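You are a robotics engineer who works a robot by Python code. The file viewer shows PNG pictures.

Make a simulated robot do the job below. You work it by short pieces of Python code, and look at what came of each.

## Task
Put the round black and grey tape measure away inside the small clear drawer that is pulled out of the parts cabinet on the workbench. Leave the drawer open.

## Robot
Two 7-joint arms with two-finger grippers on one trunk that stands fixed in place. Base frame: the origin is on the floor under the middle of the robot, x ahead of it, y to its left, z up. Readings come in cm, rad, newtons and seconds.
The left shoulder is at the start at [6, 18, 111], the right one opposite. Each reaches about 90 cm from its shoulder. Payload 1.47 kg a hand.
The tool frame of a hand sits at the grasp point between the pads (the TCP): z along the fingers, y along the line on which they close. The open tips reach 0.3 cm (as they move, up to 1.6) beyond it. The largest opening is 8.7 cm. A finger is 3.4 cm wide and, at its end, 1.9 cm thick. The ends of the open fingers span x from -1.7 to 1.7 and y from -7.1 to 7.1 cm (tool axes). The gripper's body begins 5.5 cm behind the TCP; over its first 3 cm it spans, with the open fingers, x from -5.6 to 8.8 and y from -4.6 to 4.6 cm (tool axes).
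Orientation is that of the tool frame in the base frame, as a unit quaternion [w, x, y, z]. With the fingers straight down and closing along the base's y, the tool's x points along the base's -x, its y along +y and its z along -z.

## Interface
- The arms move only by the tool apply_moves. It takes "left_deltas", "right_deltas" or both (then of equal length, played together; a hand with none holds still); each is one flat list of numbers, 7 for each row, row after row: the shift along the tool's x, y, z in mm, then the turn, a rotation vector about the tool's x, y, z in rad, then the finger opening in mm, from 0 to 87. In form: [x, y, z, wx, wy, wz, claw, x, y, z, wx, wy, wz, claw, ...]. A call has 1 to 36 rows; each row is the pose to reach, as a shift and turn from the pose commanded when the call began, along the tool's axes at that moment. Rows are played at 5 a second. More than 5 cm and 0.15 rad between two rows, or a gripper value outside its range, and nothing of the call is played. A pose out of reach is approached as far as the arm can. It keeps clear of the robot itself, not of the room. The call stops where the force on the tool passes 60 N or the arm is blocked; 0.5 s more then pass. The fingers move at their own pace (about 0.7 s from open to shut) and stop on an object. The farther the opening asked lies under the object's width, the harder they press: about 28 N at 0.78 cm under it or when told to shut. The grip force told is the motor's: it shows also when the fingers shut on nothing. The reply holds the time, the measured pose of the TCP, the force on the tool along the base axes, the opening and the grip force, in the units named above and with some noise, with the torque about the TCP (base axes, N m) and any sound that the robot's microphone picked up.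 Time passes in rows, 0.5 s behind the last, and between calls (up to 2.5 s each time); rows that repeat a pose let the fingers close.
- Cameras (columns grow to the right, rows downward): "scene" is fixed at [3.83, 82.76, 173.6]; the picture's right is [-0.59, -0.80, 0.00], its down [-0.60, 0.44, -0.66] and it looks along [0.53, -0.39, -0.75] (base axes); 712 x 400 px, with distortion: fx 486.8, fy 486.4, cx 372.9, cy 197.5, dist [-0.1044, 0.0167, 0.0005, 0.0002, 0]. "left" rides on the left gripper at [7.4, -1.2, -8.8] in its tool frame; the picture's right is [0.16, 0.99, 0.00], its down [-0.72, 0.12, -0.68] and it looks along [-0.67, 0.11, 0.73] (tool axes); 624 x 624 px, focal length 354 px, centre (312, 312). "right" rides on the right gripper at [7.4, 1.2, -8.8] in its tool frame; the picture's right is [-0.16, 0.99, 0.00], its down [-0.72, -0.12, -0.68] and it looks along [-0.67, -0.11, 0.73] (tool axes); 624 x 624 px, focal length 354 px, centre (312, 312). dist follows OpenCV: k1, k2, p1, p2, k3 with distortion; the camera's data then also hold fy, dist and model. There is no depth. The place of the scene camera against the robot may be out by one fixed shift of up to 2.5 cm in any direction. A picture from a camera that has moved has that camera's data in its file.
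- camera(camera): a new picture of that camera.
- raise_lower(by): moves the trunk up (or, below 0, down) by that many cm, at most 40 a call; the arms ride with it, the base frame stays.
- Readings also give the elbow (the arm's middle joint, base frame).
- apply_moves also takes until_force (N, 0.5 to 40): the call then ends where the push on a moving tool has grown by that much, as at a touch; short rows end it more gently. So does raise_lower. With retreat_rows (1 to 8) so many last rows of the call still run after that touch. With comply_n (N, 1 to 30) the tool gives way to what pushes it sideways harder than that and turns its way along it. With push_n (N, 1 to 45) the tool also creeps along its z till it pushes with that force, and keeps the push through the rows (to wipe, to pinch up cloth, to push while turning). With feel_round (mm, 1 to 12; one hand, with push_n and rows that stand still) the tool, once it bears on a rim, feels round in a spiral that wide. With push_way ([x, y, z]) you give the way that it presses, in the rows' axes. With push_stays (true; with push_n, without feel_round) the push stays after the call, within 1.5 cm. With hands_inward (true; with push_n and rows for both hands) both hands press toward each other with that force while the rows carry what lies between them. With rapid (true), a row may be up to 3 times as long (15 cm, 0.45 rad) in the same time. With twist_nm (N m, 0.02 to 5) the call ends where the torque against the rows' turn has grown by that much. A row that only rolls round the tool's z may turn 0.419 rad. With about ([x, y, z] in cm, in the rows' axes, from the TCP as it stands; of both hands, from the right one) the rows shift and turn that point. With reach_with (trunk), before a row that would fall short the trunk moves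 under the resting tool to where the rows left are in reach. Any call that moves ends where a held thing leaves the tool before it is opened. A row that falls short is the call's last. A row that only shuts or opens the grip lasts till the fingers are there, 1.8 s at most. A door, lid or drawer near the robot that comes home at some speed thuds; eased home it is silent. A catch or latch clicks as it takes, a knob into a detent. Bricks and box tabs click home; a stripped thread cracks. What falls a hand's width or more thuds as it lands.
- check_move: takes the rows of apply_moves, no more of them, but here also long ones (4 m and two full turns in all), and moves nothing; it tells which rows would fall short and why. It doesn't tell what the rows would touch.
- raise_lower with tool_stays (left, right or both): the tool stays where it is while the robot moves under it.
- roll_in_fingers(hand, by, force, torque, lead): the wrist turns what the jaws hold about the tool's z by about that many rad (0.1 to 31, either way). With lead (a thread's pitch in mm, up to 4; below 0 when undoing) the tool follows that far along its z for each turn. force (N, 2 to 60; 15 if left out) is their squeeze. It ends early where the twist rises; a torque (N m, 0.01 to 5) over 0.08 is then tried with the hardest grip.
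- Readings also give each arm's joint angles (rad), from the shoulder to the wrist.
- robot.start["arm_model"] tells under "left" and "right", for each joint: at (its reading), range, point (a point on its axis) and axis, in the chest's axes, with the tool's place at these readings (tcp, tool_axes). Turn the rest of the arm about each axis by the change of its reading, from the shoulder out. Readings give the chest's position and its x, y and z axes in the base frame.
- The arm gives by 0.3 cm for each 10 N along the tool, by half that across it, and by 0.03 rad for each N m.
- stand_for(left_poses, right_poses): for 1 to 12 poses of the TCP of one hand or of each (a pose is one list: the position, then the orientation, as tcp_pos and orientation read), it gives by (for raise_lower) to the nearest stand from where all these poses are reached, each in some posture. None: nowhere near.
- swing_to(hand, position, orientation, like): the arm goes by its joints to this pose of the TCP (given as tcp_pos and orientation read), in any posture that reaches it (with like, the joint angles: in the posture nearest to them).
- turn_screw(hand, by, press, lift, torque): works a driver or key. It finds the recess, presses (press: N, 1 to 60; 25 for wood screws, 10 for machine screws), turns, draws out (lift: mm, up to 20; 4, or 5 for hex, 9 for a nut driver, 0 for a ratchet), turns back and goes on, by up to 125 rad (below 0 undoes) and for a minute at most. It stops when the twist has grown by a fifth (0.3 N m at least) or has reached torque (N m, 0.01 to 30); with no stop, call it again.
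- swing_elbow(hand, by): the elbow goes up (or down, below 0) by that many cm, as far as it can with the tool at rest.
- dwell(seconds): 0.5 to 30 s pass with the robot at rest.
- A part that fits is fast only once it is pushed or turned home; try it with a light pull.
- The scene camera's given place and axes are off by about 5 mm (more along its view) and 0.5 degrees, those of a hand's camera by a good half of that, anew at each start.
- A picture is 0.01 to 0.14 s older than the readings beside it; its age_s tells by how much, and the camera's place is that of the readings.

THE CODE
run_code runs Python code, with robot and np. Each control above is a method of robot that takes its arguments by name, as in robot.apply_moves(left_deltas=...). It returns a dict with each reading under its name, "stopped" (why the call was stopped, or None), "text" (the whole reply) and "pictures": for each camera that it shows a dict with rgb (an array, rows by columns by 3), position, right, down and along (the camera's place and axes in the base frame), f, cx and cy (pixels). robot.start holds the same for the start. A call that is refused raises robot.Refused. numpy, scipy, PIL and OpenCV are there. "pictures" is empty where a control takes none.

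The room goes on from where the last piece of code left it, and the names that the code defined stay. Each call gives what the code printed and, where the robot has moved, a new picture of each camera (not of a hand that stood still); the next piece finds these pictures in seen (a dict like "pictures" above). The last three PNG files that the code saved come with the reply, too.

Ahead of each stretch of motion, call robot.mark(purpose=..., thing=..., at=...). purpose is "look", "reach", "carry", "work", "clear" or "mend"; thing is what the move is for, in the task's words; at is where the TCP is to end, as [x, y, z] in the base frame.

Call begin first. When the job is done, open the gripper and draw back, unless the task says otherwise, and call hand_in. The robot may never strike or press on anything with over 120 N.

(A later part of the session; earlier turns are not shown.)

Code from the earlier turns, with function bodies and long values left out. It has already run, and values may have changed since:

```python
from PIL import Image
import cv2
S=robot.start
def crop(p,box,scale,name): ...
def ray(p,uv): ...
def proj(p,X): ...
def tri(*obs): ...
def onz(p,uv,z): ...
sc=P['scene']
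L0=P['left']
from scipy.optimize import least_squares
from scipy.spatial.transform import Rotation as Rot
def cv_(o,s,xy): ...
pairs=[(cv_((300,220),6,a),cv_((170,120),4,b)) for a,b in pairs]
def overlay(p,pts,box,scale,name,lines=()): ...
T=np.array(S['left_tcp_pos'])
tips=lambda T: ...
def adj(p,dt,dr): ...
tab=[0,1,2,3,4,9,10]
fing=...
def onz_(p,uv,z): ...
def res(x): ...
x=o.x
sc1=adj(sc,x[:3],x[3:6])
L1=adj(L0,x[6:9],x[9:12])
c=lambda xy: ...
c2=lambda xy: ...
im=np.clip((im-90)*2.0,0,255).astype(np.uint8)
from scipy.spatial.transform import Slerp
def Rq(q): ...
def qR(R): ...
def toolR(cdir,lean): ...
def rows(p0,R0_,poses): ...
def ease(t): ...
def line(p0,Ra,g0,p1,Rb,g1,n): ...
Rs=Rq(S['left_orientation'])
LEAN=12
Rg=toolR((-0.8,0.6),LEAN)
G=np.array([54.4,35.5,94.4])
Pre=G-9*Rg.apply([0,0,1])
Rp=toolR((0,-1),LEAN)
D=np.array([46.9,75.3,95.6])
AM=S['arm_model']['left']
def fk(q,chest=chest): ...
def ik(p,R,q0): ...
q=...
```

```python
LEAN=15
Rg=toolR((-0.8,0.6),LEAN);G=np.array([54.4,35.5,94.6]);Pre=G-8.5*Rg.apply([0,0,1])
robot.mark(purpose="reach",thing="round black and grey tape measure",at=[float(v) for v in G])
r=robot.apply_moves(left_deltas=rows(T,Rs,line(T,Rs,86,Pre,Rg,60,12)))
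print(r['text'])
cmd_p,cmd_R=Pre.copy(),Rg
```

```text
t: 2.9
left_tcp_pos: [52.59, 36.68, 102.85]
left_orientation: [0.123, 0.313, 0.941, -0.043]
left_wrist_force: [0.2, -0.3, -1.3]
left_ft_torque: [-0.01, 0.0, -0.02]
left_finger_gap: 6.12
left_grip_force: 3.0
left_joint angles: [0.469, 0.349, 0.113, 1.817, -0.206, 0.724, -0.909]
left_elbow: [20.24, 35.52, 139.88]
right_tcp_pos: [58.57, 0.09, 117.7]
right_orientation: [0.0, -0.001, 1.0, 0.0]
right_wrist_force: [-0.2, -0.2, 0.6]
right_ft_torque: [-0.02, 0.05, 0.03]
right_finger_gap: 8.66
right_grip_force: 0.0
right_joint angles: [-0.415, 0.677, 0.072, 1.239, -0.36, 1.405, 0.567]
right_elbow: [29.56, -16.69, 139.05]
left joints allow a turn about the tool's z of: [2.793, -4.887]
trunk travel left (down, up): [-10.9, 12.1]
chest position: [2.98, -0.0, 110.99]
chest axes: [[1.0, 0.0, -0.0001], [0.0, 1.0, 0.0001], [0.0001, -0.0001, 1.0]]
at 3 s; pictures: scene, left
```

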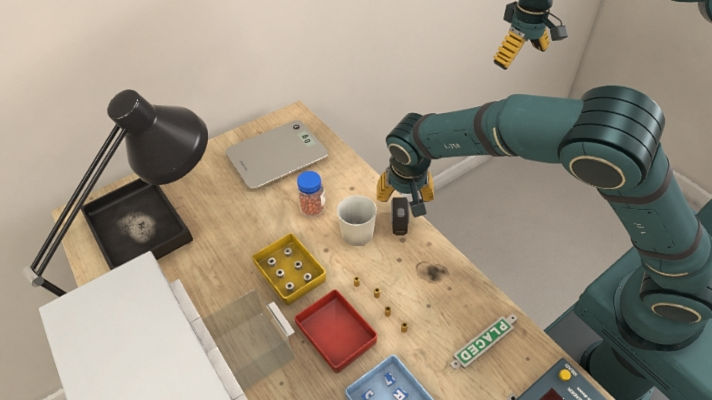

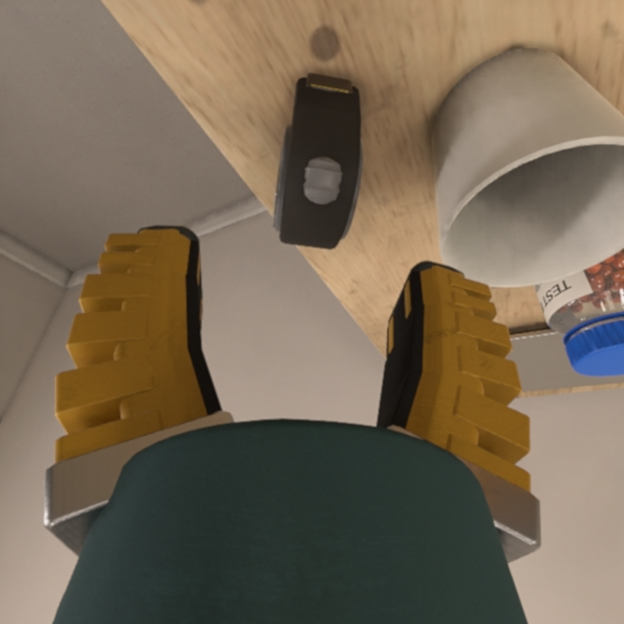

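```python
L2=seen['left'];sc2=seen['scene']
print({a:b for a,b in L2.items() if a!='rgb'})
im=np.asarray(L2['rgb'])[10:270,230:410].astype(float)
im=(255*(im/255)**0.6).astype(np.uint8)
Image.fromarray(im).resize((180*4,260*4),Image.BICUBIC).save('a.png')
crop(sc2,(320,150,460,260),8,'b.png')
print('dot',tri((L0,pairs[0][1]),(L2,(324.3,42.5))),tri((sc1,pairs[0][0]),(L2,(324.3,42.5))))
print('button',tri((L0,cv_((150,260),6,(371,446))),(L2,(322,180))),tri((sc1,cv_((320,170),8,(650,341))),(L2,(322,180))))
print('hook',tri((L0,cv_((150,260),6,(463,222))),(L2,(329,88))),tri((sc1,cv_((320,170),8,(640,494))),(L2,(329,88))))
```

```text
{'position': array([ 44.24,  41.4 , 109.35]), 'right': array([ 0.4695,  0.8819, -0.0443]), 'down': array([ 0.4888, -0.2177,  0.8447]), 'along': array([ 0.7353, -0.4183, -0.5333]), 'f': 354.2, 'cx': 312.0, 'cy': 312.0, 'age_s': 0.105}
dot (array([50.43, 37.69, 90.18]), [0.09, 0.09]) (array([50.57, 37.81, 89.99]), [0.1, 0.1])
button (array([53.11, 36.47, 96.09]), [0.05, 0.05]) (array([53.41, 36.33, 95.54]), [0.03, 0.03])
hook (array([51.84, 37.29, 91.26]), [0.08, 0.08]) (array([52.03, 37.37, 91.06]), [0.12, 0.12])
at 3 s; pictures: a.png, b.png
```

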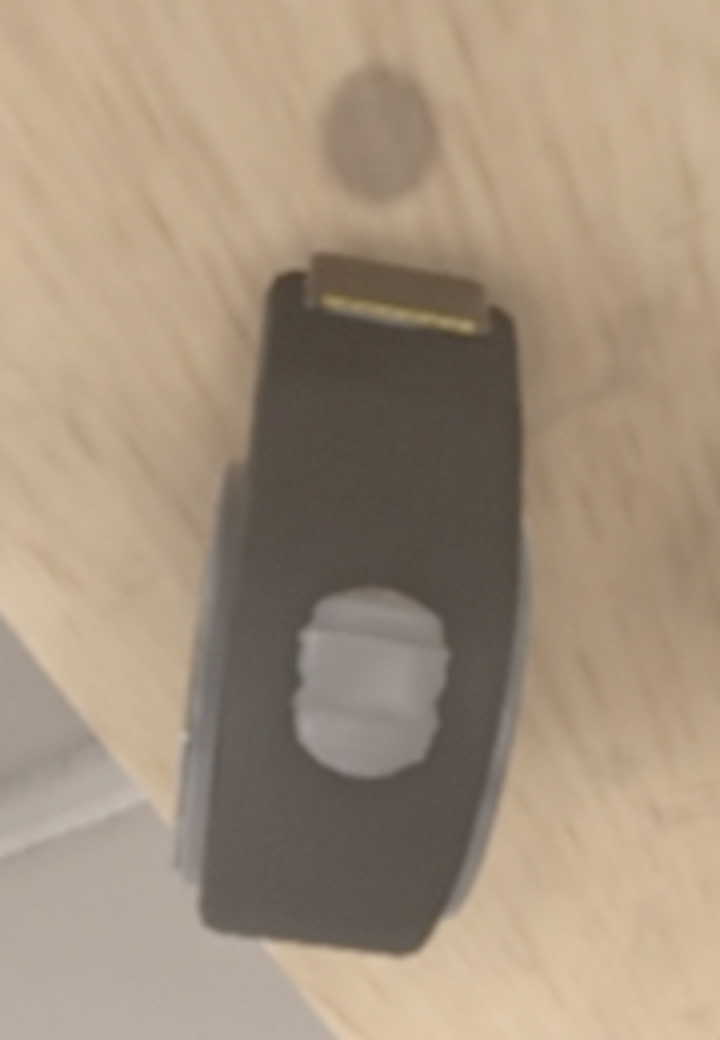

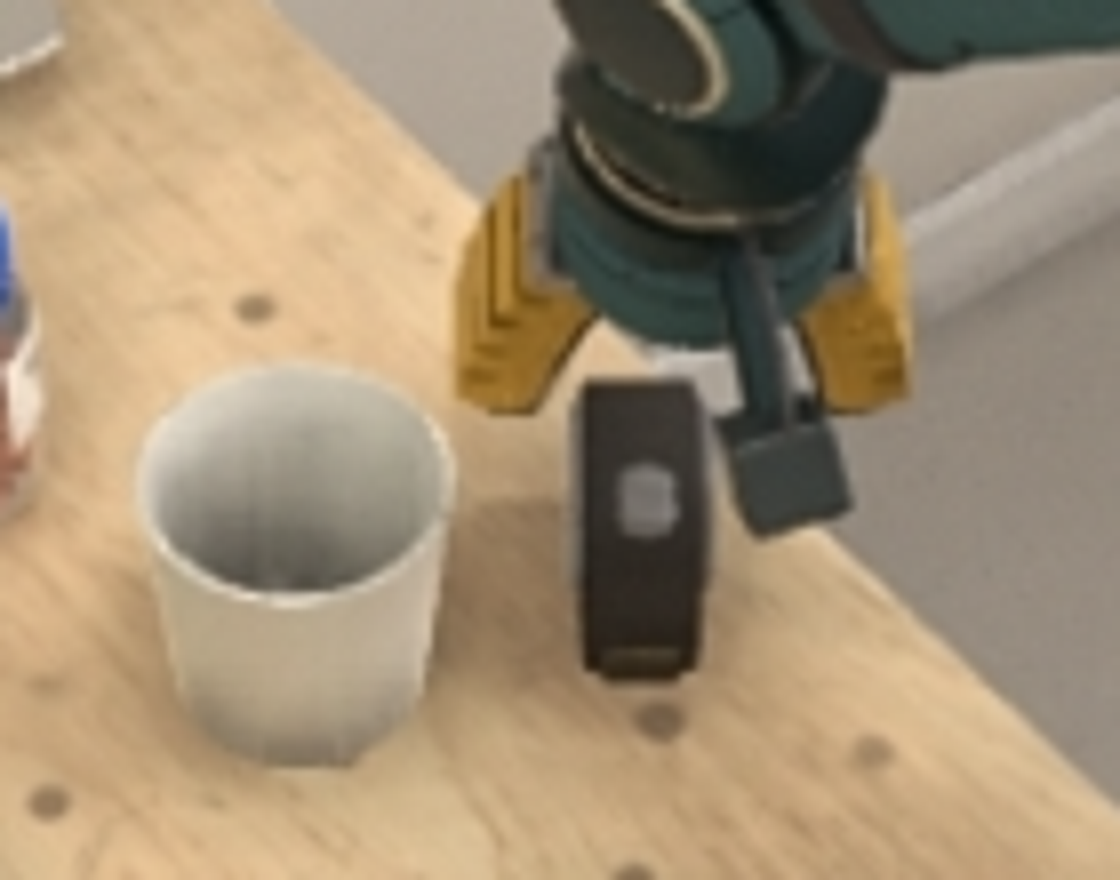

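```python
ZT=90.1
cl2=lambda xy:cv_((230,10),4,xy); cl0=lambda xy:cv_((150,260),6,xy)
sil=[(L2,[cl2(v) for v in [(268,290),(257,380),(203,915),(250,937),(330,946),(410,953),(440,915),(522,480),(519,380),(513,320),(290,269),(503,308)]]),
(L0,[cl0(v) for v in [(395,162),(355,205),(166,505),(230,545),(300,578),(350,568),(410,520),(470,420),(505,330),(522,245)]]),
(sc1,[c2(v) for v in [(584,222),(640,217),(695,222),(585,505),(701,505),(583,450),(703,450)]])]
def tape_pts(v,n=48):
    cx,cy,yaw,r_,w,nose=v;u=np.array([np.cos(yaw),np.sin(yaw),0]);vv=np.array([-u[1],u[0],0]);C=np.array([cx,cy,ZT+r_]);pts=[]
    for s in(-1,1):
        for a in np.linspace(0,2*np.pi,n,endpoint=False): pts.append(C+s*w/2*vv+r_*(np.cos(a)*u+np.sin(a)*np.array([0,0,1])))
        for h in (0,1.3): pts.append(C+s*w/2*vv-nose*u+[0,0,-r_+h])
    return np.array(pts)
def res2(v):
    X=tape_pts(v);out=[]
    for p,uvs in sil:
        h=cv2.convexHull(proj(p,X).astype(np.float32))
        out+=[cv2.pointPolygonTest(h,(float(a),float(b)),True) for a,b in uvs]
    return np.array(out)
o=least_squares(res2,[54.7,35.2,-0.64,3.1,3.0,3.3],diff_step=1e-3);v=o.x;print(v.round(2),np.degrees(v[2]),o.fun.round(1))
rim=[(L2,[(441,248),(460,205),(520,163),(590,141),(470,279),(520,287),(580,271)]),(L0,[cl0(v_) for v_ in [(566,715),(780,597),(994,730),(800,856),(640,625),(650,820),(950,650)]]),(sc1,[c2(v_) for v_ in [(138,325),(455,325),(296,200),(296,445)]])]
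def res3(w):
    return np.array([np.linalg.norm(onz_(p,uv,w[2])[:2]-w[:2])-w[3] for p,uvs in rim for uv in uvs])
o3=least_squares(res3,[57.6,44.7,98,4]);cup=o3.x;print('cup',cup.round(2),o3.fun.round(2))
u=np.array([np.cos(v[2]),np.sin(v[2]),0]);vv=np.array([-u[1],u[0],0]);C=np.array([v[0],v[1],ZT+v[3]])
print('cup rel',(cup[:3]-C)@u,(cup[:3]-C)@vv)
for xy in [(175,850),(225,470),(533,600)]:
    o_,d_=ray(L2,cl2(xy));X=o_+d_*((C-o_)@d_);print('side',((X-C)@vv).round(2))
overlay(L2,tape_pts(v),(230,10,410,270),4,'a.png');overlay(L0,tape_pts(v),(150,260,330,420),5,'b.png')
```

```text
[54.9  35.1  -0.63  3.28  3.05  3.56] -36.28927951988928 [-0.7 -0.6  0.6 -0.9 -0.5  0.5  1.  -1.7 -0.7  0.3 -0.2 -0.   0.3  1.
  0.3 -0.3  0.4  1.1 -0.1  0.7  0.5  1.7 -0.5  0.2  0.8 -0.7  0.4 -0.6
  0.7]
cup [57.95 44.49 98.05  4.06] [-0.01 -0.1  -0.24 -0.18 -0.1   0.18  0.12  0.14  0.13 -0.12 -0.05  0.14
 -0.07  0.05 -0.03  0.04 -0.14  0.24]
cup rel -3.098913335634554 9.37260916449422
side -1.98
side -1.84
side 2.24
at 3 s; pictures: a.png, b.png
```

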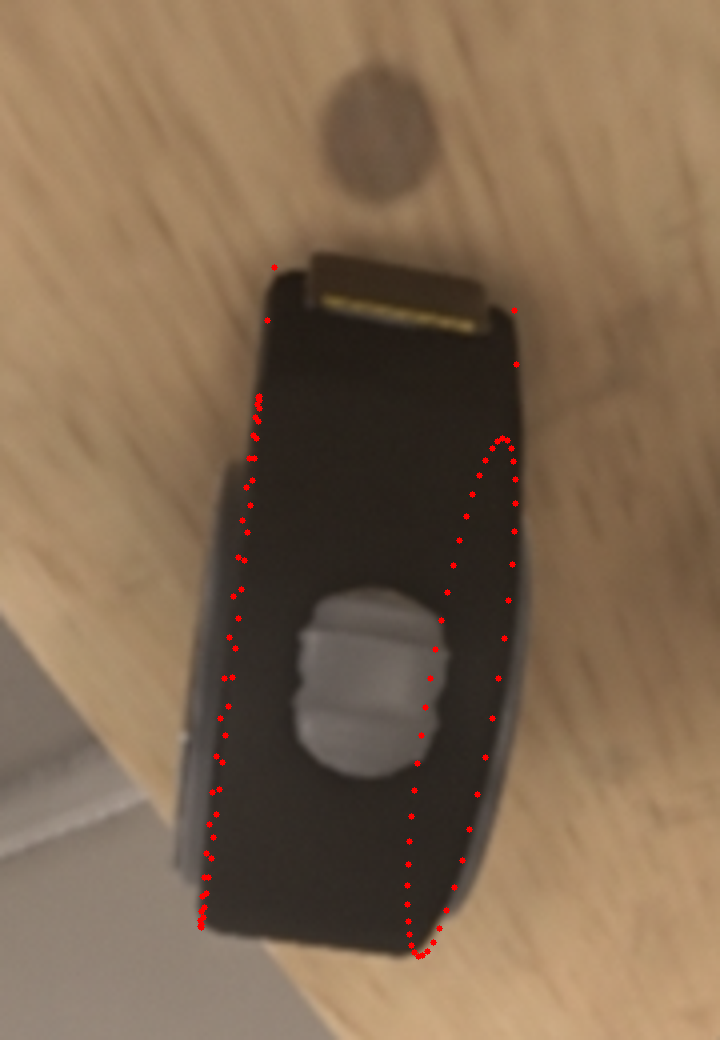

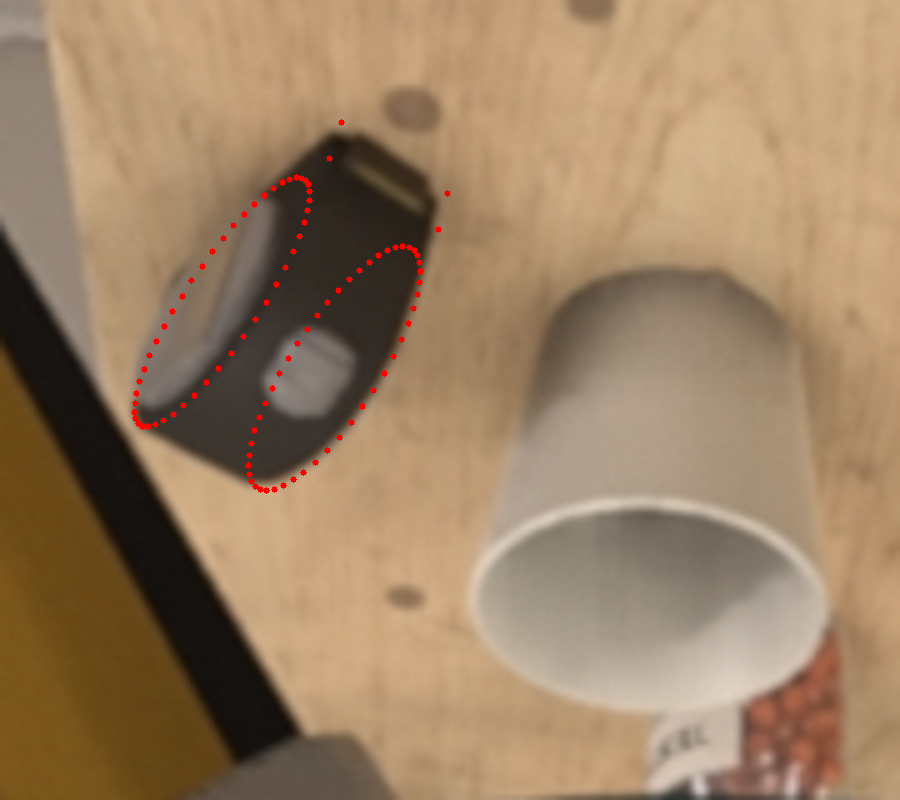

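```python
def ontool(p,uv,tp,tR,xv):
    o_,d_=ray(p,uv);o_=tR.inv().apply(o_-tp);d_=tR.inv().apply(d_);return (o_+d_*(xv-o_[0])/d_[0]).round(2)
tp=np.array(r['left_tcp_pos']);tR=Rq(r['left_orientation'])
for uv in [(490,287),(496,308),(511,340),(520,385),(529,420),(529,452),(530,477),(540,505),(107,237),(99,256),(80,298),(67,345),(56,378),(55,410),(56,440),(46,470),(413,270),(198,238),(425,262),(185,227),(412,330),(201,330)]:
    print(uv,ontool(L2,uv,tp,tR,1.7))
print('open')
for uv in [(565,333),(562,345),(561,378),(555,400),(551,440),(540,490),(5,262),(10,305),(20,350),(28,400),(45,470),(487,292),(108,240)]:
    print(uv,ontool(L0,uv,T,Rs,1.7))
print('C in tool',tR.inv().apply(C-tp))
```

```text
(490, 287) [ 1.7   5.13 -0.38]
(496, 308) [ 1.7   4.93 -1.36]
(511, 340) [ 1.7   4.84 -2.59]
(520, 385) [ 1.7   4.42 -4.02]
(529, 420) [ 1.7   4.21 -4.91]
(529, 452) [ 1.7   3.86 -5.62]
(530, 477) [ 1.7   3.65 -6.1 ]
(540, 505) [ 1.7   3.61 -6.56]
(107, 237) [ 1.7  -5.89 -0.41]
(99, 256) [ 1.7  -5.73 -1.27]
(80, 298) [ 1.7  -5.47 -2.84]
(67, 345) [ 1.7  -5.11 -4.16]
(56, 378) [ 1.7  -4.94 -4.92]
(55, 410) [ 1.7  -4.65 -5.53]
(56, 440) [ 1.7  -4.38 -6.04]
(46, 470) [ 1.7  -4.29 -6.5 ]
(413, 270) [ 1.7   2.78 -0.03]
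(198, 238) [ 1.7  -3.62  0.13]
(425, 262) [1.7  3.29 0.51]
(185, 227) [ 1.7  -4.11  0.62]
(412, 330) [ 1.7   2.18 -2.64]
(201, 330) [ 1.7  -2.75 -3.4 ]
open
(565, 333) [ 1.7   6.76 -2.03]
(562, 345) [ 1.7   6.39 -2.53]
(561, 378) [ 1.7   5.71 -3.68]
(555, 400) [ 1.7   5.19 -4.35]
(551, 440) [ 1.7   4.55 -5.34]
(540, 490) [ 1.7   3.8  -6.35]
(5, 262) [ 1.7  -7.58 -1.96]
(10, 305) [ 1.7  -6.69 -3.31]
(20, 350) [ 1.7  -5.86 -4.43]
(28, 400) [ 1.7  -5.16 -5.45]
(45, 470) [ 1.7  -4.31 -6.56]
(487, 292) [ 1.7   5.01 -0.6 ]
(108, 240) [ 1.7  -5.86 -0.53]
C in tool [-0.25308092  0.15738452  9.86774238]
at 3 s; pictures: none, as the robot has not moved
```

```python
def hand(p,tR_,m): return adj(p,tR_.apply(m[:3]),tR_.apply(m[3:6]))
def ontool_(p,uv,tp,tR,xv):
    o_,d_=ray(p,uv);o_=tR.inv().apply(o_-tp);d_=tR.inv().apply(d_);return (o_+d_*(xv-o_[0])/d_[0])
sym=[((490,287),(107,237)),((496,308),(99,256)),((529,420),(56,378)),((529,452),(55,410)),((540,505),(46,470)),((413,270),(198,238))]
cs2=lambda xy:cv_((320,150),8,xy)
def res(x):
    s=adj(sc,x[:3],x[3:6]);l=hand(L0,Rs,x[6:12]);l2=hand(L2,tR,x[6:12]);r=[]
    for i,(a,b) in enumerate(pairs):
        X=onz_(l,b,x[12] if i in tab else x[13]); r+=list((proj(s,X)[0]-a)/0.4)
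    r+=list((proj(l2,onz_(l,pairs[0][1],x[12]))[0]-cl2((380,133)))/2)
    for X,uv in fing: r+=list((proj(s,X)[0]-uv)/4)
    r.append((proj(s,tp+tR.apply([1.0,0,-0.4]))[0,0]-cs2((683,390))[0])/0.6)
    for a,b in sym:
        A=ontool_(l2,a,tp,tR,1.7);B=ontool_(l2,b,tp,tR,1.7);r+=[(A[1]+B[1])/0.15,(A[2]-B[2])/0.2]
    r+=list(x[:3]/1.5)+list(x[3:6]/0.008)+list(x[6:9]/0.25)+list(x[9:12]/0.005)
    return np.array(r)
o=least_squares(res,np.r_[x[:6],np.zeros(6),90,92.4]);x2=o.x
np.set_printoptions(suppress=True)
print(x2.round(3),o.cost);print(o.fun.round(1))
sc1=adj(sc,x2[:3],x2[3:6]);L0c=hand(L0,Rs,x2[6:12]);L2c=hand(L2,tR,x2[6:12]);ZT=x2[12]
sil=[(p,uv) for p,(_,uv) in zip((L2c,L0c,sc1),sil)];rim=[(p,uv) for p,(_,uv) in zip((L2c,L0c,sc1),rim)]
o=least_squares(res2,v,diff_step=1e-3);v=o.x;print(v.round(2),np.degrees(v[2]),o.fun.round(1))
cup=least_squares(res3,cup).x;print(cup.round(2))
u=np.array([np.cos(v[2]),np.sin(v[2]),0]);vv=np.array([-u[1],u[0],0]);C=np.array([v[0],v[1],ZT+v[3]])
print('cup rel',(cup[:3]-C)@u,(cup[:3]-C)@vv,'C',C,'in tool',tR.inv().apply(C-tp))
for xy in [(567,490),(714,490),(455,490)]:
    o_,d_=ray(sc1,cs2(xy));X=o_+d_*((C-o_)@d_);print('scene side',((X-C)@vv).round(2))
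```

```text
[ 0.316 -1.395  0.896 -0.006 -0.001 -0.009  0.006  0.345  0.081  0.
 -0.004 -0.004 90.033 92.247] 9.163234610915616
[-0.2 -0.8 -0.1 -0.2  0.2  0.1 -0.3  0.1  0.2 -0.2 -0.3 -0.2  0.3  0.2
  0.1  0.2  0.  -0.1  0.6  0.4 -0.2  0.2  0.2 -0.1  0.7 -0.7  0.5 -0.3
 -1.7  1.3  0.5 -0.   0.2 -0.1 -1.2  0.7 -0.3  0.1  0.5 -0.2 -0.2  0.2
  0.2 -0.1 -0.3  0.5 -0.2 -0.7 -0.6  0.2 -0.9  0.6 -0.8 -0.1 -1.1  0.
  1.4  0.3  0.1 -0.8 -0.8]
[54.85 35.58 -0.63  3.44  2.97  3.15] -35.84846452310971 [-1.  -0.5  0.2 -1.2 -0.8  0.1  1.  -0.1 -0.7 -0.7  0.   0.3  1.3  1.9
  1.2  0.5  1.2  0.9 -0.4  0.5  0.2 -0.2  0.2  0.1  0.2 -0.1 -0.7  0.1
 -0.2]
[57.92 44.85 98.19  4.05]
cup rel -2.937718598003541 9.315342821256959 C [54.84982456 35.57592048 93.47485956] in tool [0.0342339  0.50756051 9.69331043]
scene side 1.97
scene side -2.01
scene side 5.02
at 3 s; pictures: none, as the robot has not moved
```

```python
Rg=toolR(-u,LEAN);G=C-0.25*u-0.15*vv;G[2]=94.6
n=11;sl=Slerp([0,1],Rot.concatenate([cmd_R,Rg]));poses=[]
for i in range(1,n+1):
    h=ease(min(1,i/5));w=ease(i/n)**1.3
    p=cmd_p+(G-cmd_p)*np.array([h,h,w]);poses.append((p,sl(h),51))
r=robot.apply_moves(left_deltas=rows(cmd_p,cmd_R,poses),until_force=6)
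print(G,r['stopped']);print(r['text'])
if r['stopped'] is None: cmd_p,cmd_R=G.copy(),Rg
```

```text
[54.55933585 35.60074605 94.6       ] None
t: 7.2
left_tcp_pos: [54.55, 35.61, 94.7]
left_orientation: [0.124, 0.305, 0.943, -0.043]
left_wrist_force: [0.0, 0.3, 0.3]
left_ft_torque: [0.01, 0.03, -0.07]
left_finger_gap: 5.26
left_grip_force: 4.3
left_joint angles: [0.454, 0.522, 0.077, 1.815, -0.251, 0.553, -0.855]
left_elbow: [25.55, 36.64, 135.69]
right_tcp_pos: [58.56, 0.1, 117.7]
right_orientation: [0.0, -0.001, 1.0, 0.0]
right_wrist_force: [-0.1, 0.9, 0.2]
right_ft_torque: [0.0, -0.02, 0.01]
right_finger_gap: 8.66
right_grip_force: 0.1
right_joint angles: [-0.415, 0.677, 0.072, 1.239, -0.36, 1.405, 0.567]
right_elbow: [29.56, -16.69, 139.05]
left joints allow a turn about the tool's z of: [2.793, -4.887]
trunk travel left (down, up): [-10.9, 12.1]
chest position: [2.97, 0.01, 110.99]
chest axes: [[1.0, 0.0, 0.0], [0.0, 1.0, 0.0], [0.0, 0.0, 1.0]]
at 7 s; pictures: scene, left
```

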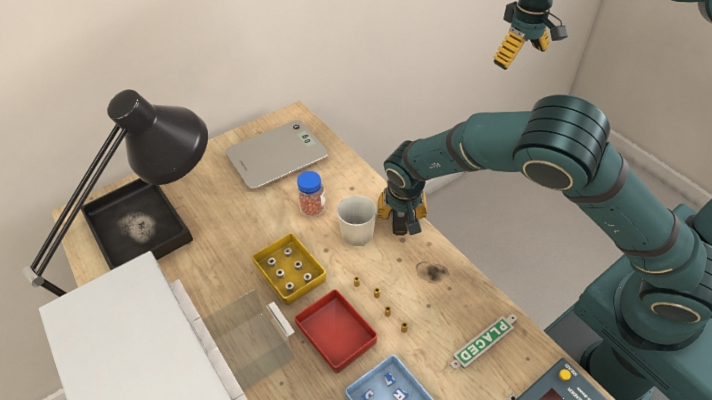

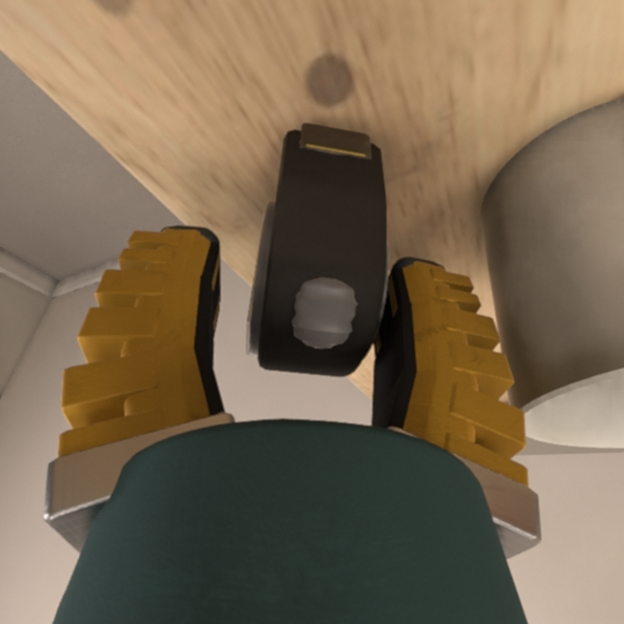

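```python
L3=seen['left'];tp3=np.array(r['left_tcp_pos']);tR3=Rq(r['left_orientation'])
r=robot.apply_moves(left_deltas=[0,1.5,0,0,0,0,28])
cmd_p=cmd_p+cmd_R.apply([0,0.15,0])
print(r['text'])
L3c=hand(L3,tR3,x2[6:12])
print('dot',tri((L0c,pairs[0][1]),(L2c,cl2((380,133))),(L3c,(329.5,80))))
print('hook',tri((L0c,cl0((463,222))),(L2c,cl2((398,314))),(L3c,(335,151))))
```

```text
t: 7.9
left_tcp_pos: [54.52, 35.65, 94.63]
left_orientation: [0.124, 0.305, 0.943, -0.043]
left_wrist_force: [-1.5, -0.6, 0.4]
left_ft_torque: [-0.02, 0.02, 0.03]
left_finger_gap: 3.07
left_grip_force: 7.9
left_joint angles: [0.456, 0.524, 0.079, 1.81, -0.251, 0.557, -0.859]
left_elbow: [25.56, 37.23, 135.8]
right_tcp_pos: [58.55, 0.1, 117.7]
right_orientation: [0.0, -0.001, 1.0, 0.0]
right_wrist_force: [-0.3, 0.1, 0.0]
right_ft_torque: [-0.03, -0.02, 0.0]
right_finger_gap: 8.66
right_grip_force: 0.0
right_joint angles: [-0.415, 0.677, 0.072, 1.239, -0.36, 1.405, 0.567]
right_elbow: [29.56, -16.69, 139.05]
left joints allow a turn about the tool's z of: [2.793, -4.887]
trunk travel left (down, up): [-10.9, 12.1]
chest position: [2.96, -0.0, 110.99]
chest axes: [[1.0, 0.0, 0.0001], [0.0, 1.0, 0.0001], [-0.0001, -0.0001, 1.0]]
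dot (array([50.83, 38.03, 89.94]), [0.02, 0.07, 0.09])
hook (array([52.2 , 37.63, 91.13]), [0.04, 0.08, 0.1])
at 8 s; pictures: scene, left
```

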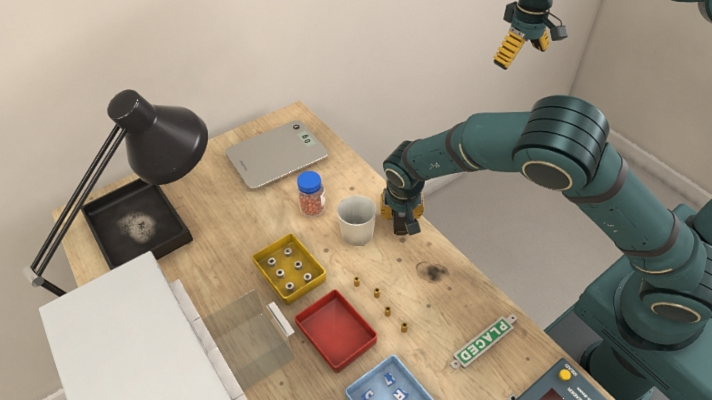

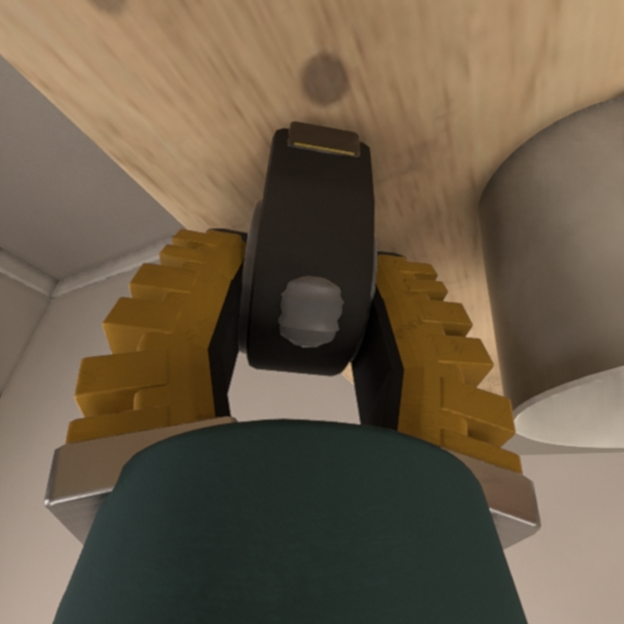

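```python
L4=seen['left']
Rp=toolR((0,-1),LEAN);A=np.array([46.9,72.0,107.5])
B=[cmd_p,cmd_p+[-1,-1,15],np.array([46,36,112.]),A]
n=29;sl=Slerp([0,1],Rot.concatenate([cmd_R,Rp]));poses=[]
for i in range(1,n+1):
    t=ease(i/n);p=(1-t)**3*B[0]+3*(1-t)**2*t*B[1]+3*(1-t)*t*t*B[2]+t**3*B[3]
    poses.append((p,sl(ease(max(0,(i-6)/(n-6)))),20))
for p,R,g in poses[2:16]: print(p.round(1),round(float(np.linalg.norm(p[:2]-cup[:2])),1))
rw=rows(cmd_p,cmd_R,poses)
ck=robot.check_move(left_deltas=rw)['text'];print(ck)
if 'every row' in ck:
    r=robot.apply_moves(left_deltas=[0,0,0,0,0,0,20]);print(r['left_finger_gap'],r['left_grip_force'])
    robot.mark(purpose="carry",thing="round black and grey tape measure",at=[46.9,75.5,95.9])
    r=robot.apply_moves(left_deltas=rw);print(r['stopped']);print(r['text'])
    if r['stopped'] is None: cmd_p,cmd_R=A.copy(),Rp
```

```text
[54.5 35.6 95.9] 9.8
[54.4 35.6 96.8] 9.9
[54.3 35.5 97.9] 10.0
[54.1 35.5 99.1] 10.1
[ 53.8  35.5 100.4] 10.2
[ 53.5  35.6 101.7] 10.2
[ 53.1  35.8 103. ] 10.3
[ 52.6  36.1 104.2] 10.2
[ 52.1  36.6 105.4] 10.1
[ 51.6  37.2 106.4] 9.9
[ 51.   38.1 107.3] 9.7
[ 50.4  39.3 108. ] 9.4
[ 49.8  40.8 108.6] 9.1
[ 49.2  42.5 109.1] 9.0
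every row is in reach
2.69 22.7
None
t: 15.0
left_tcp_pos: [46.7, 72.13, 107.42]
left_orientation: [0.093, -0.7, 0.702, 0.091]
left_wrist_force: [-0.6, -0.5, -3.1]
left_ft_torque: [-0.02, 0.03, 0.01]
left_finger_gap: 2.53
left_grip_force: 19.9
left_joint angles: [0.583, 0.641, -0.415, 0.965, -0.155, 1.1, 0.744]
left_elbow: [25.36, 41.38, 131.14]
right_tcp_pos: [58.57, 0.15, 117.7]
right_orientation: [0.0, -0.001, 1.0, 0.0]
right_wrist_force: [-0.2, 0.0, 0.1]
right_ft_torque: [0.01, -0.01, -0.02]
right_finger_gap: 8.66
right_grip_force: 0.0
right_joint angles: [-0.415, 0.677, 0.072, 1.239, -0.36, 1.405, 0.567]
right_elbow: [29.56, -16.69, 139.05]
left joints allow a turn about the tool's z of: [4.014, -2.443]
trunk travel left (down, up): [-10.9, 12.1]
chest position: [2.98, 0.06, 110.99]
chest axes: [[1.0, 0.0, -0.0001], [0.0, 1.0, -0.0005], [0.0001, 0.0005, 1.0]]
at 15 s; pictures: scene, left
```

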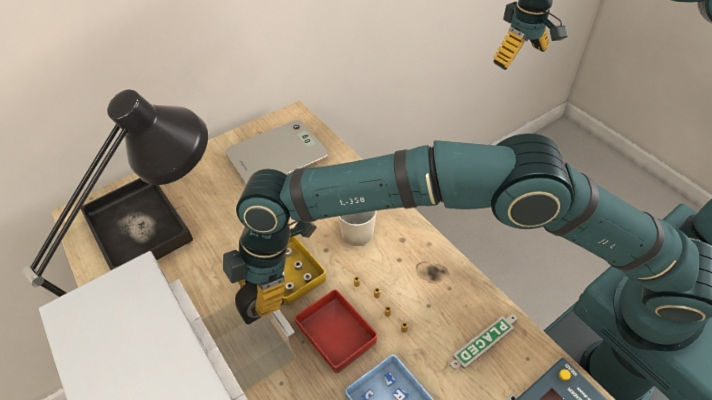

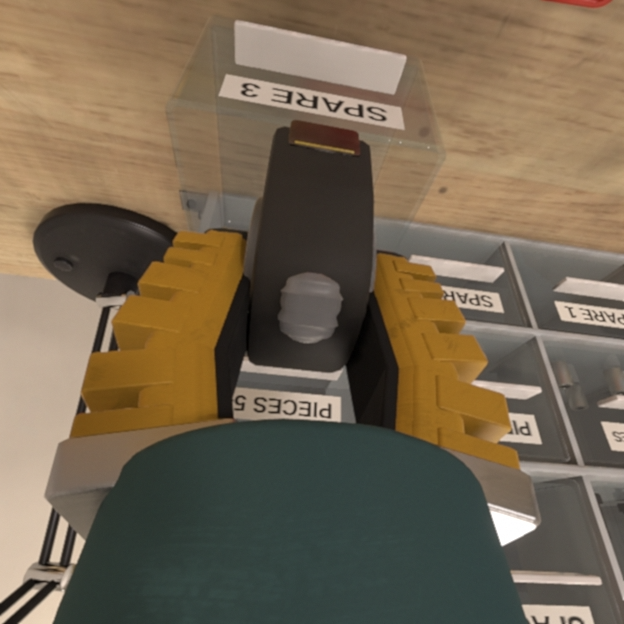

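```python
L5=seen['left'];sc5=seen['scene'];tp5=np.array(r['left_tcp_pos']);tR5=Rq(r['left_orientation'])
L5c=hand(L5,tR5,x2[6:12])
im=np.asarray(L5['rgb'])[0:260,150:470].astype(float)
im=np.clip((im-70)*2.5,0,255).astype(np.uint8)
Image.fromarray(im).resize((320*4,260*4),Image.BICUBIC).save('a.png')
crop(sc5,(150,160,330,380),5,'b.png')
print('far top front',tri((sc1,c((757,292))),(L5c,(166,105))))
print('near top front',tri((sc1,c((950,590))),(L5c,(446,152))))
print('far bot front',tri((sc1,c((800,428))),(L5c,(211,16))))
print('near bot front',tri((sc1,c((985,708))),(L5c,(420,57))))
print('handle near',tri((sc1,c((986,550))),(L5c,(407,56))),'far',tri((sc1,c((862,370))),(L5c,(235,20))))
print('top handle col2',tri((sc1,c((680,925))),(L5c,(601,584))))
```

```text
far top front (array([ 52.34,  70.79, 100.17]), [0.14, 0.14])
near top front (array([40.87, 70.97, 99.75]), [0.05, 0.05])
far bot front (array([52.39, 70.82, 91.71]), [0.0, 0.0])
near bot front (array([41.08, 70.87, 91.3 ]), [0.0, 0.0])
handle near (array([43.02, 69.03, 96.36]), [0.08, 0.08]) far (array([50.31, 68.98, 96.48]), [0.07, 0.07])
top handle col2 (array([ 30.2 ,  81.49, 115.33]), [0.17, 0.17])
at 15 s; pictures: a.png, b.png
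```

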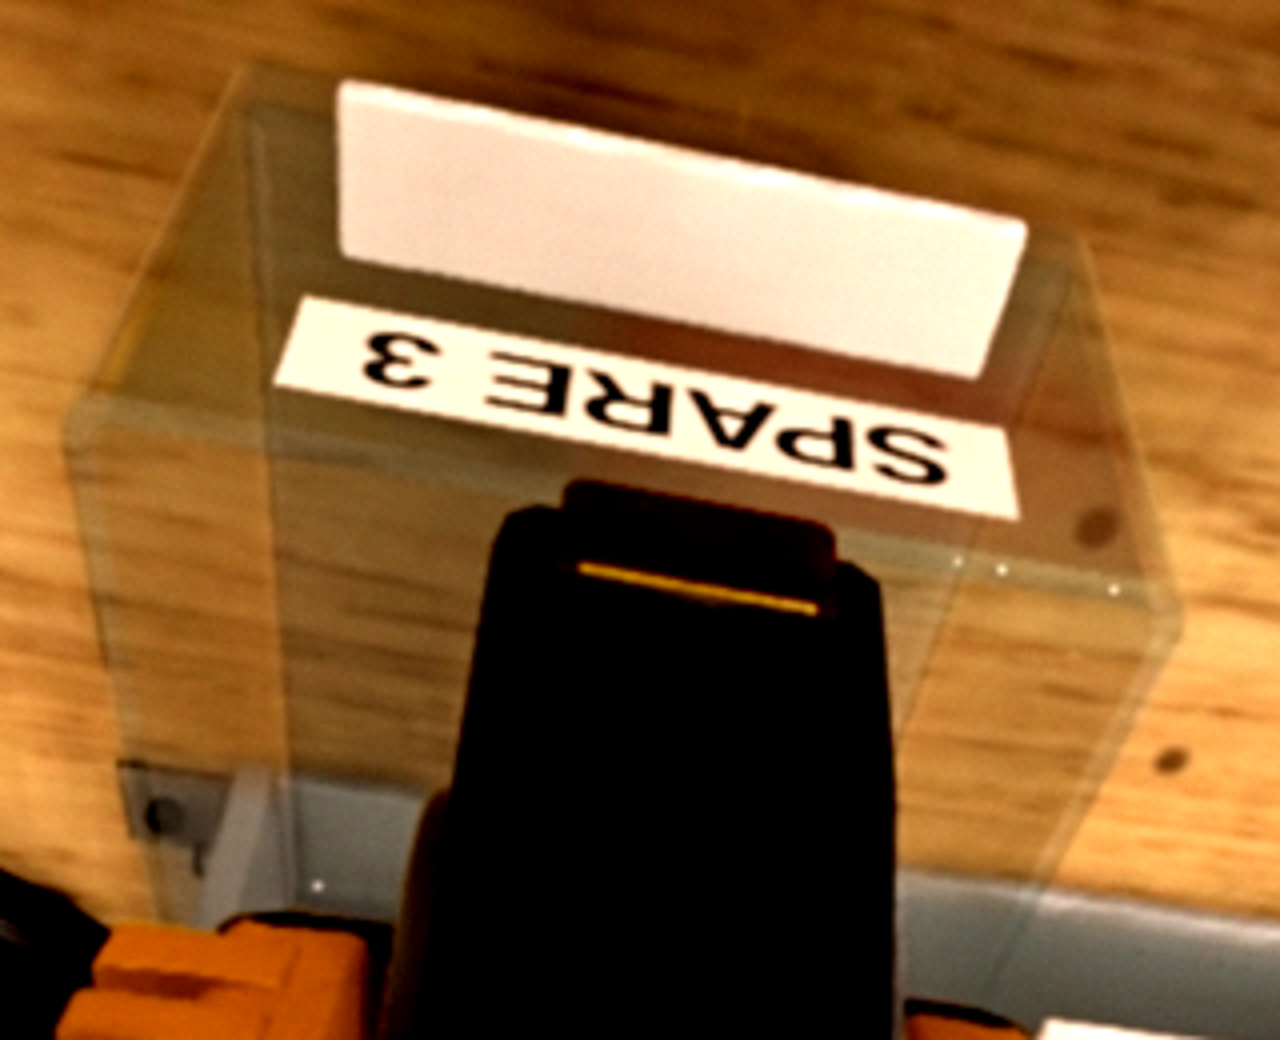

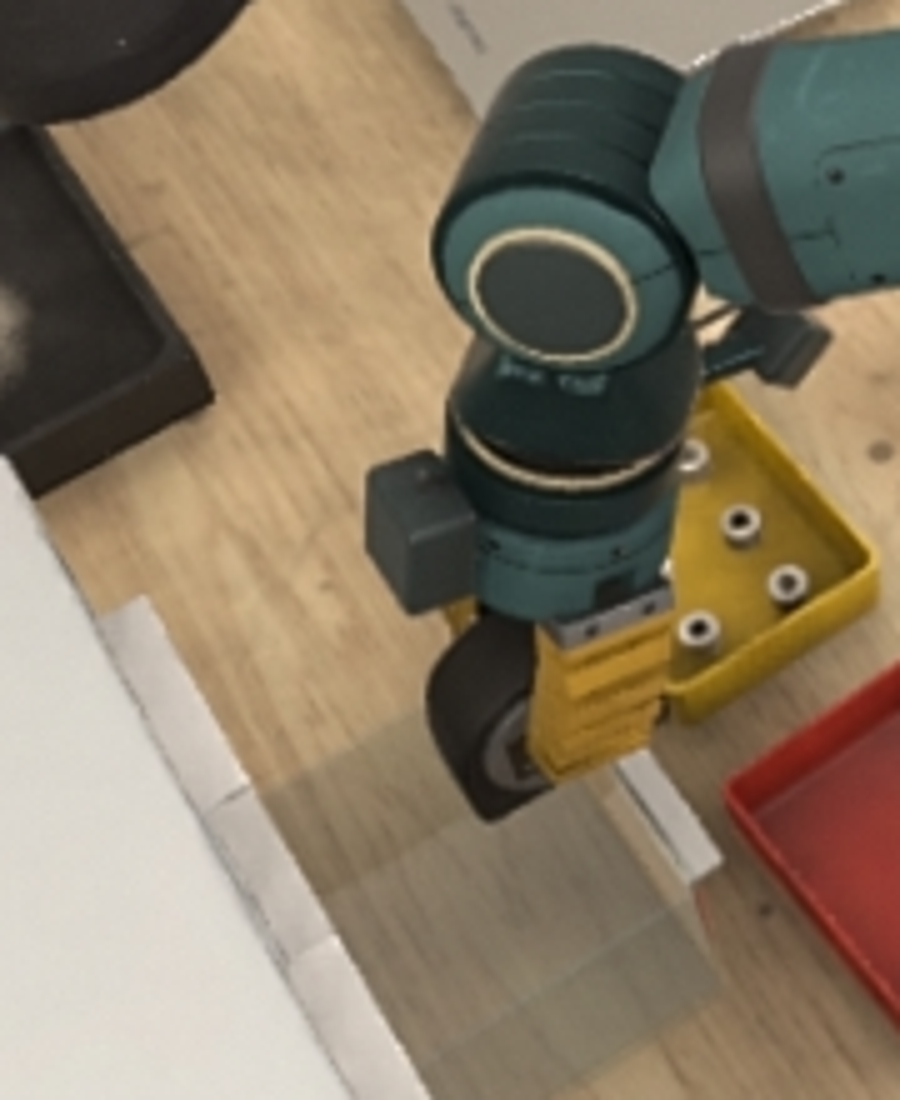

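```python
E=np.array([46.75,75.9,98.3])
B=[cmd_p,np.array([46.75,76.4,107.2]),np.array([46.75,75.9,106.5]),E];n=12;poses=[]
for i in range(1,n+1):
    t=ease(i/n);p=(1-t)**3*B[0]+3*(1-t)**2*t*B[1]+3*(1-t)*t*t*B[2]+t**3*B[3];poses.append((p,Rp,20));print(p.round(1))
rw=rows(cmd_p,cmd_R,poses)
ck=robot.check_move(left_deltas=rw)['text'];print(ck)
if 'every row' in ck:
    r=robot.apply_moves(left_deltas=rw);print(r['stopped'],r['left_tcp_pos'],r['left_wrist_force'])
    if r['stopped'] is None and np.linalg.norm(np.array(r['left_wrist_force'])-[0,0,-2])<4:
        cmd_p=E.copy()
        r=robot.apply_moves(left_deltas=rows(cmd_p,cmd_R,[(E-[0,0,d],Rp,20) for d in (0.4,0.8,1.1,1.35,1.55,1.75,1.9,2.05,2.2,2.35,2.5,2.65,2.8)]),until_force=3)
    print(r['stopped']);print(r['text'])
```

```text
[ 46.9  72.3 107.5]
[ 46.9  72.9 107.4]
[ 46.8  73.7 107.3]
[ 46.8  74.5 107.1]
[ 46.8  75.2 106.6]
[ 46.8  75.6 105.9]
[ 46.8  75.8 104.7]
[ 46.8  75.9 103.3]
[ 46.8  75.9 101.6]
[ 46.8  75.9 100. ]
[46.8 75.9 98.8]
[46.8 75.9 98.3]
every row is in reach
None [46.65, 76.02, 98.05] [0.0, -0.2, -2.7]
stopped in row 13 (left hand): the force on the tool changed by as much as was asked; the commanded pose now lies on the row's line, as far along as the tool got
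t: 20.9
left_tcp_pos: [46.63, 75.93, 95.84]
left_orientation: [0.094, -0.699, 0.703, 0.09]
left_wrist_force: [-0.3, 0.5, -1.4]
left_ft_torque: [0.04, 0.0, -0.02]
left_finger_gap: 2.63
left_grip_force: 19.1
left_joint angles: [0.716, 0.853, -0.384, 0.86, -0.091, 0.967, 0.7]
left_elbow: [27.48, 44.35, 123.96]
right_tcp_pos: [58.56, 0.11, 117.69]
right_orientation: [0.0, -0.001, 1.0, 0.0]
right_wrist_force: [-0.1, 0.3, 0.1]
right_ft_torque: [0.0, 0.02, -0.01]
right_finger_gap: 8.66
right_grip_force: 0.1
right_joint angles: [-0.415, 0.677, 0.072, 1.239, -0.36, 1.405, 0.567]
right_elbow: [29.56, -16.69, 139.05]
left joints allow a turn about the tool's z of: [4.014, -2.618]
trunk travel left (down, up): [-10.9, 12.1]
chest position: [2.98, 0.02, 110.98]
chest axes: [[1.0, 0.0, -0.0001], [0.0, 1.0, -0.0001], [0.0001, 0.0001, 1.0]]
stopped in row 13 (left hand): the force on the tool changed by as much as was asked; the commanded pose now lies on the row's line, as far along as the tool got
at 21 s; pictures: scene, left
```

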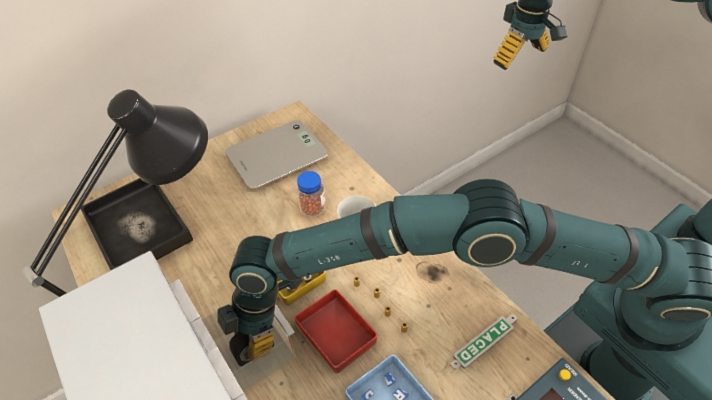

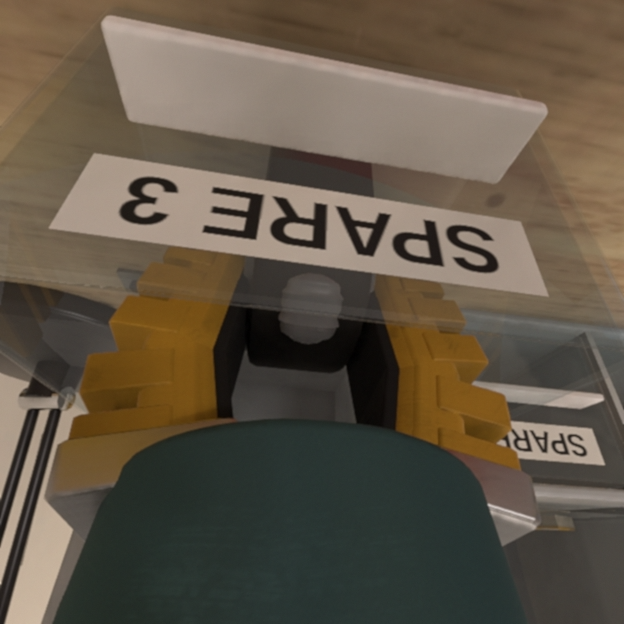

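```python
cmd_p=np.array([46.75,75.9,95.85]);F=np.array([45.0,66.0,111.0])
robot.mark(purpose="clear",thing="round black and grey tape measure",at=[float(v_) for v_ in F])
r=robot.apply_moves(left_deltas=[0,0,0,0,0,0,44]);print(r['left_finger_gap'],r['left_wrist_force'],r['left_grip_force'])
B=[cmd_p,cmd_p+[0,0,10],cmd_p+[0,-0.5,14],F];n=14;poses=[]
for i in range(1,n+1):
    t=ease(i/n);p=(1-t)**3*B[0]+3*(1-t)**2*t*B[1]+3*(1-t)*t*t*B[2]+t**3*B[3];poses.append((p,Rp,44 if p[2]<106 else 86))
if r['left_finger_gap']>3.9 and np.linalg.norm(r['left_wrist_force'])<4:
    r=robot.apply_moves(left_deltas=rows(cmd_p,cmd_R,poses))
print(r['stopped']);print(r['text'])
```

```text
4.51 [-0.9, 0.4, 0.1] 4.2
None
t: 24.8
left_tcp_pos: [44.94, 66.03, 111.16]
left_orientation: [-0.092, 0.702, -0.7, -0.089]
left_wrist_force: [0.1, -0.1, 0.6]
left_ft_torque: [0.02, -0.01, 0.02]
left_finger_gap: 8.62
left_grip_force: 0.1
left_joint angles: [0.41, 0.438, -0.471, 1.262, -0.25, 1.044, 0.855]
left_elbow: [22.32, 37.31, 137.47]
right_tcp_pos: [58.57, 0.11, 117.69]
right_orientation: [0.0, -0.001, 1.0, 0.0]
right_wrist_force: [-0.5, 0.0, -0.2]
right_ft_torque: [0.02, -0.01, -0.01]
right_finger_gap: 8.66
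right_grip_force: 0.0
right_joint angles: [-0.415, 0.677, 0.072, 1.239, -0.36, 1.405, 0.567]
right_elbow: [29.56, -16.69, 139.05]
left joints allow a turn about the tool's z of: [4.014, -2.793]
trunk travel left (down, up): [-10.9, 12.1]
chest position: [2.98, 0.01, 110.99]
chest axes: [[1.0, 0.0, -0.0001], [0.0, 1.0, 0.0], [0.0001, 0.0, 1.0]]
at 25 s; pictures: scene, left
```

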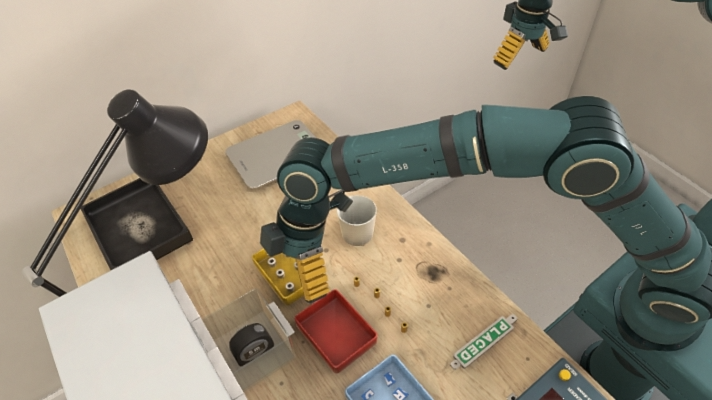

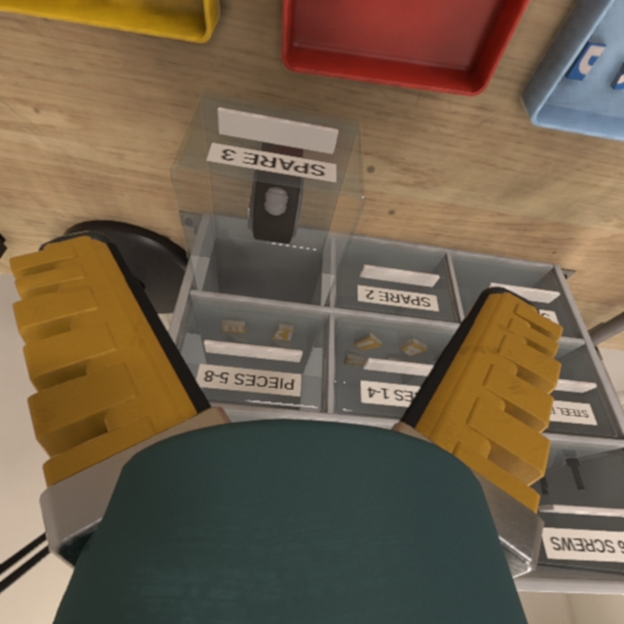

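```python
a=np.asarray(sc['rgb'])[160:400,170:440];b=np.asarray(seen['scene']['rgb'])[160:400,170:440]
Image.fromarray(np.hstack([a,b]).astype(np.uint8)).resize((540*3,240*3),Image.BICUBIC).save('a.png')
L6c=hand(seen['left'],Rq(r['left_orientation']),x2[6:12])
print('handle near',tri((sc1,c((986,550))),(L6c,(339,129))))
o_,d_=ray(L6c,(277,200));print('button',(o_+d_*(46.65-o_[0])/d_[0]).round(1),onz(L6c,(277,200),97.3))
```

```text
handle near (array([43.17, 68.94, 96.04]), [0.05, 0.05])
button [46.6 76.2 95. ] [46.57 74.25 97.3 ]
at 25 s; pictures: a.png
```

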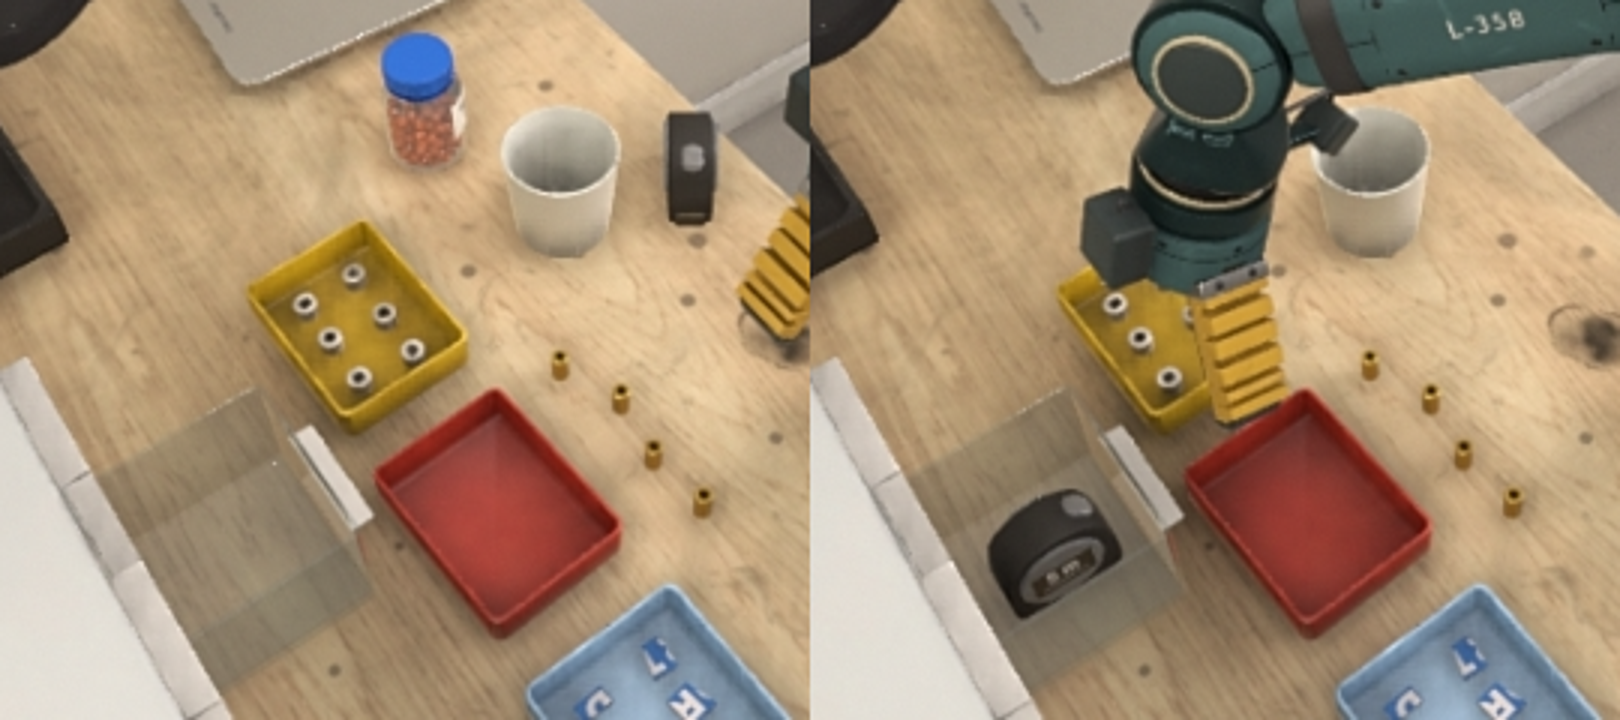

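Request:
hand_in()

```text
Handed in.
```

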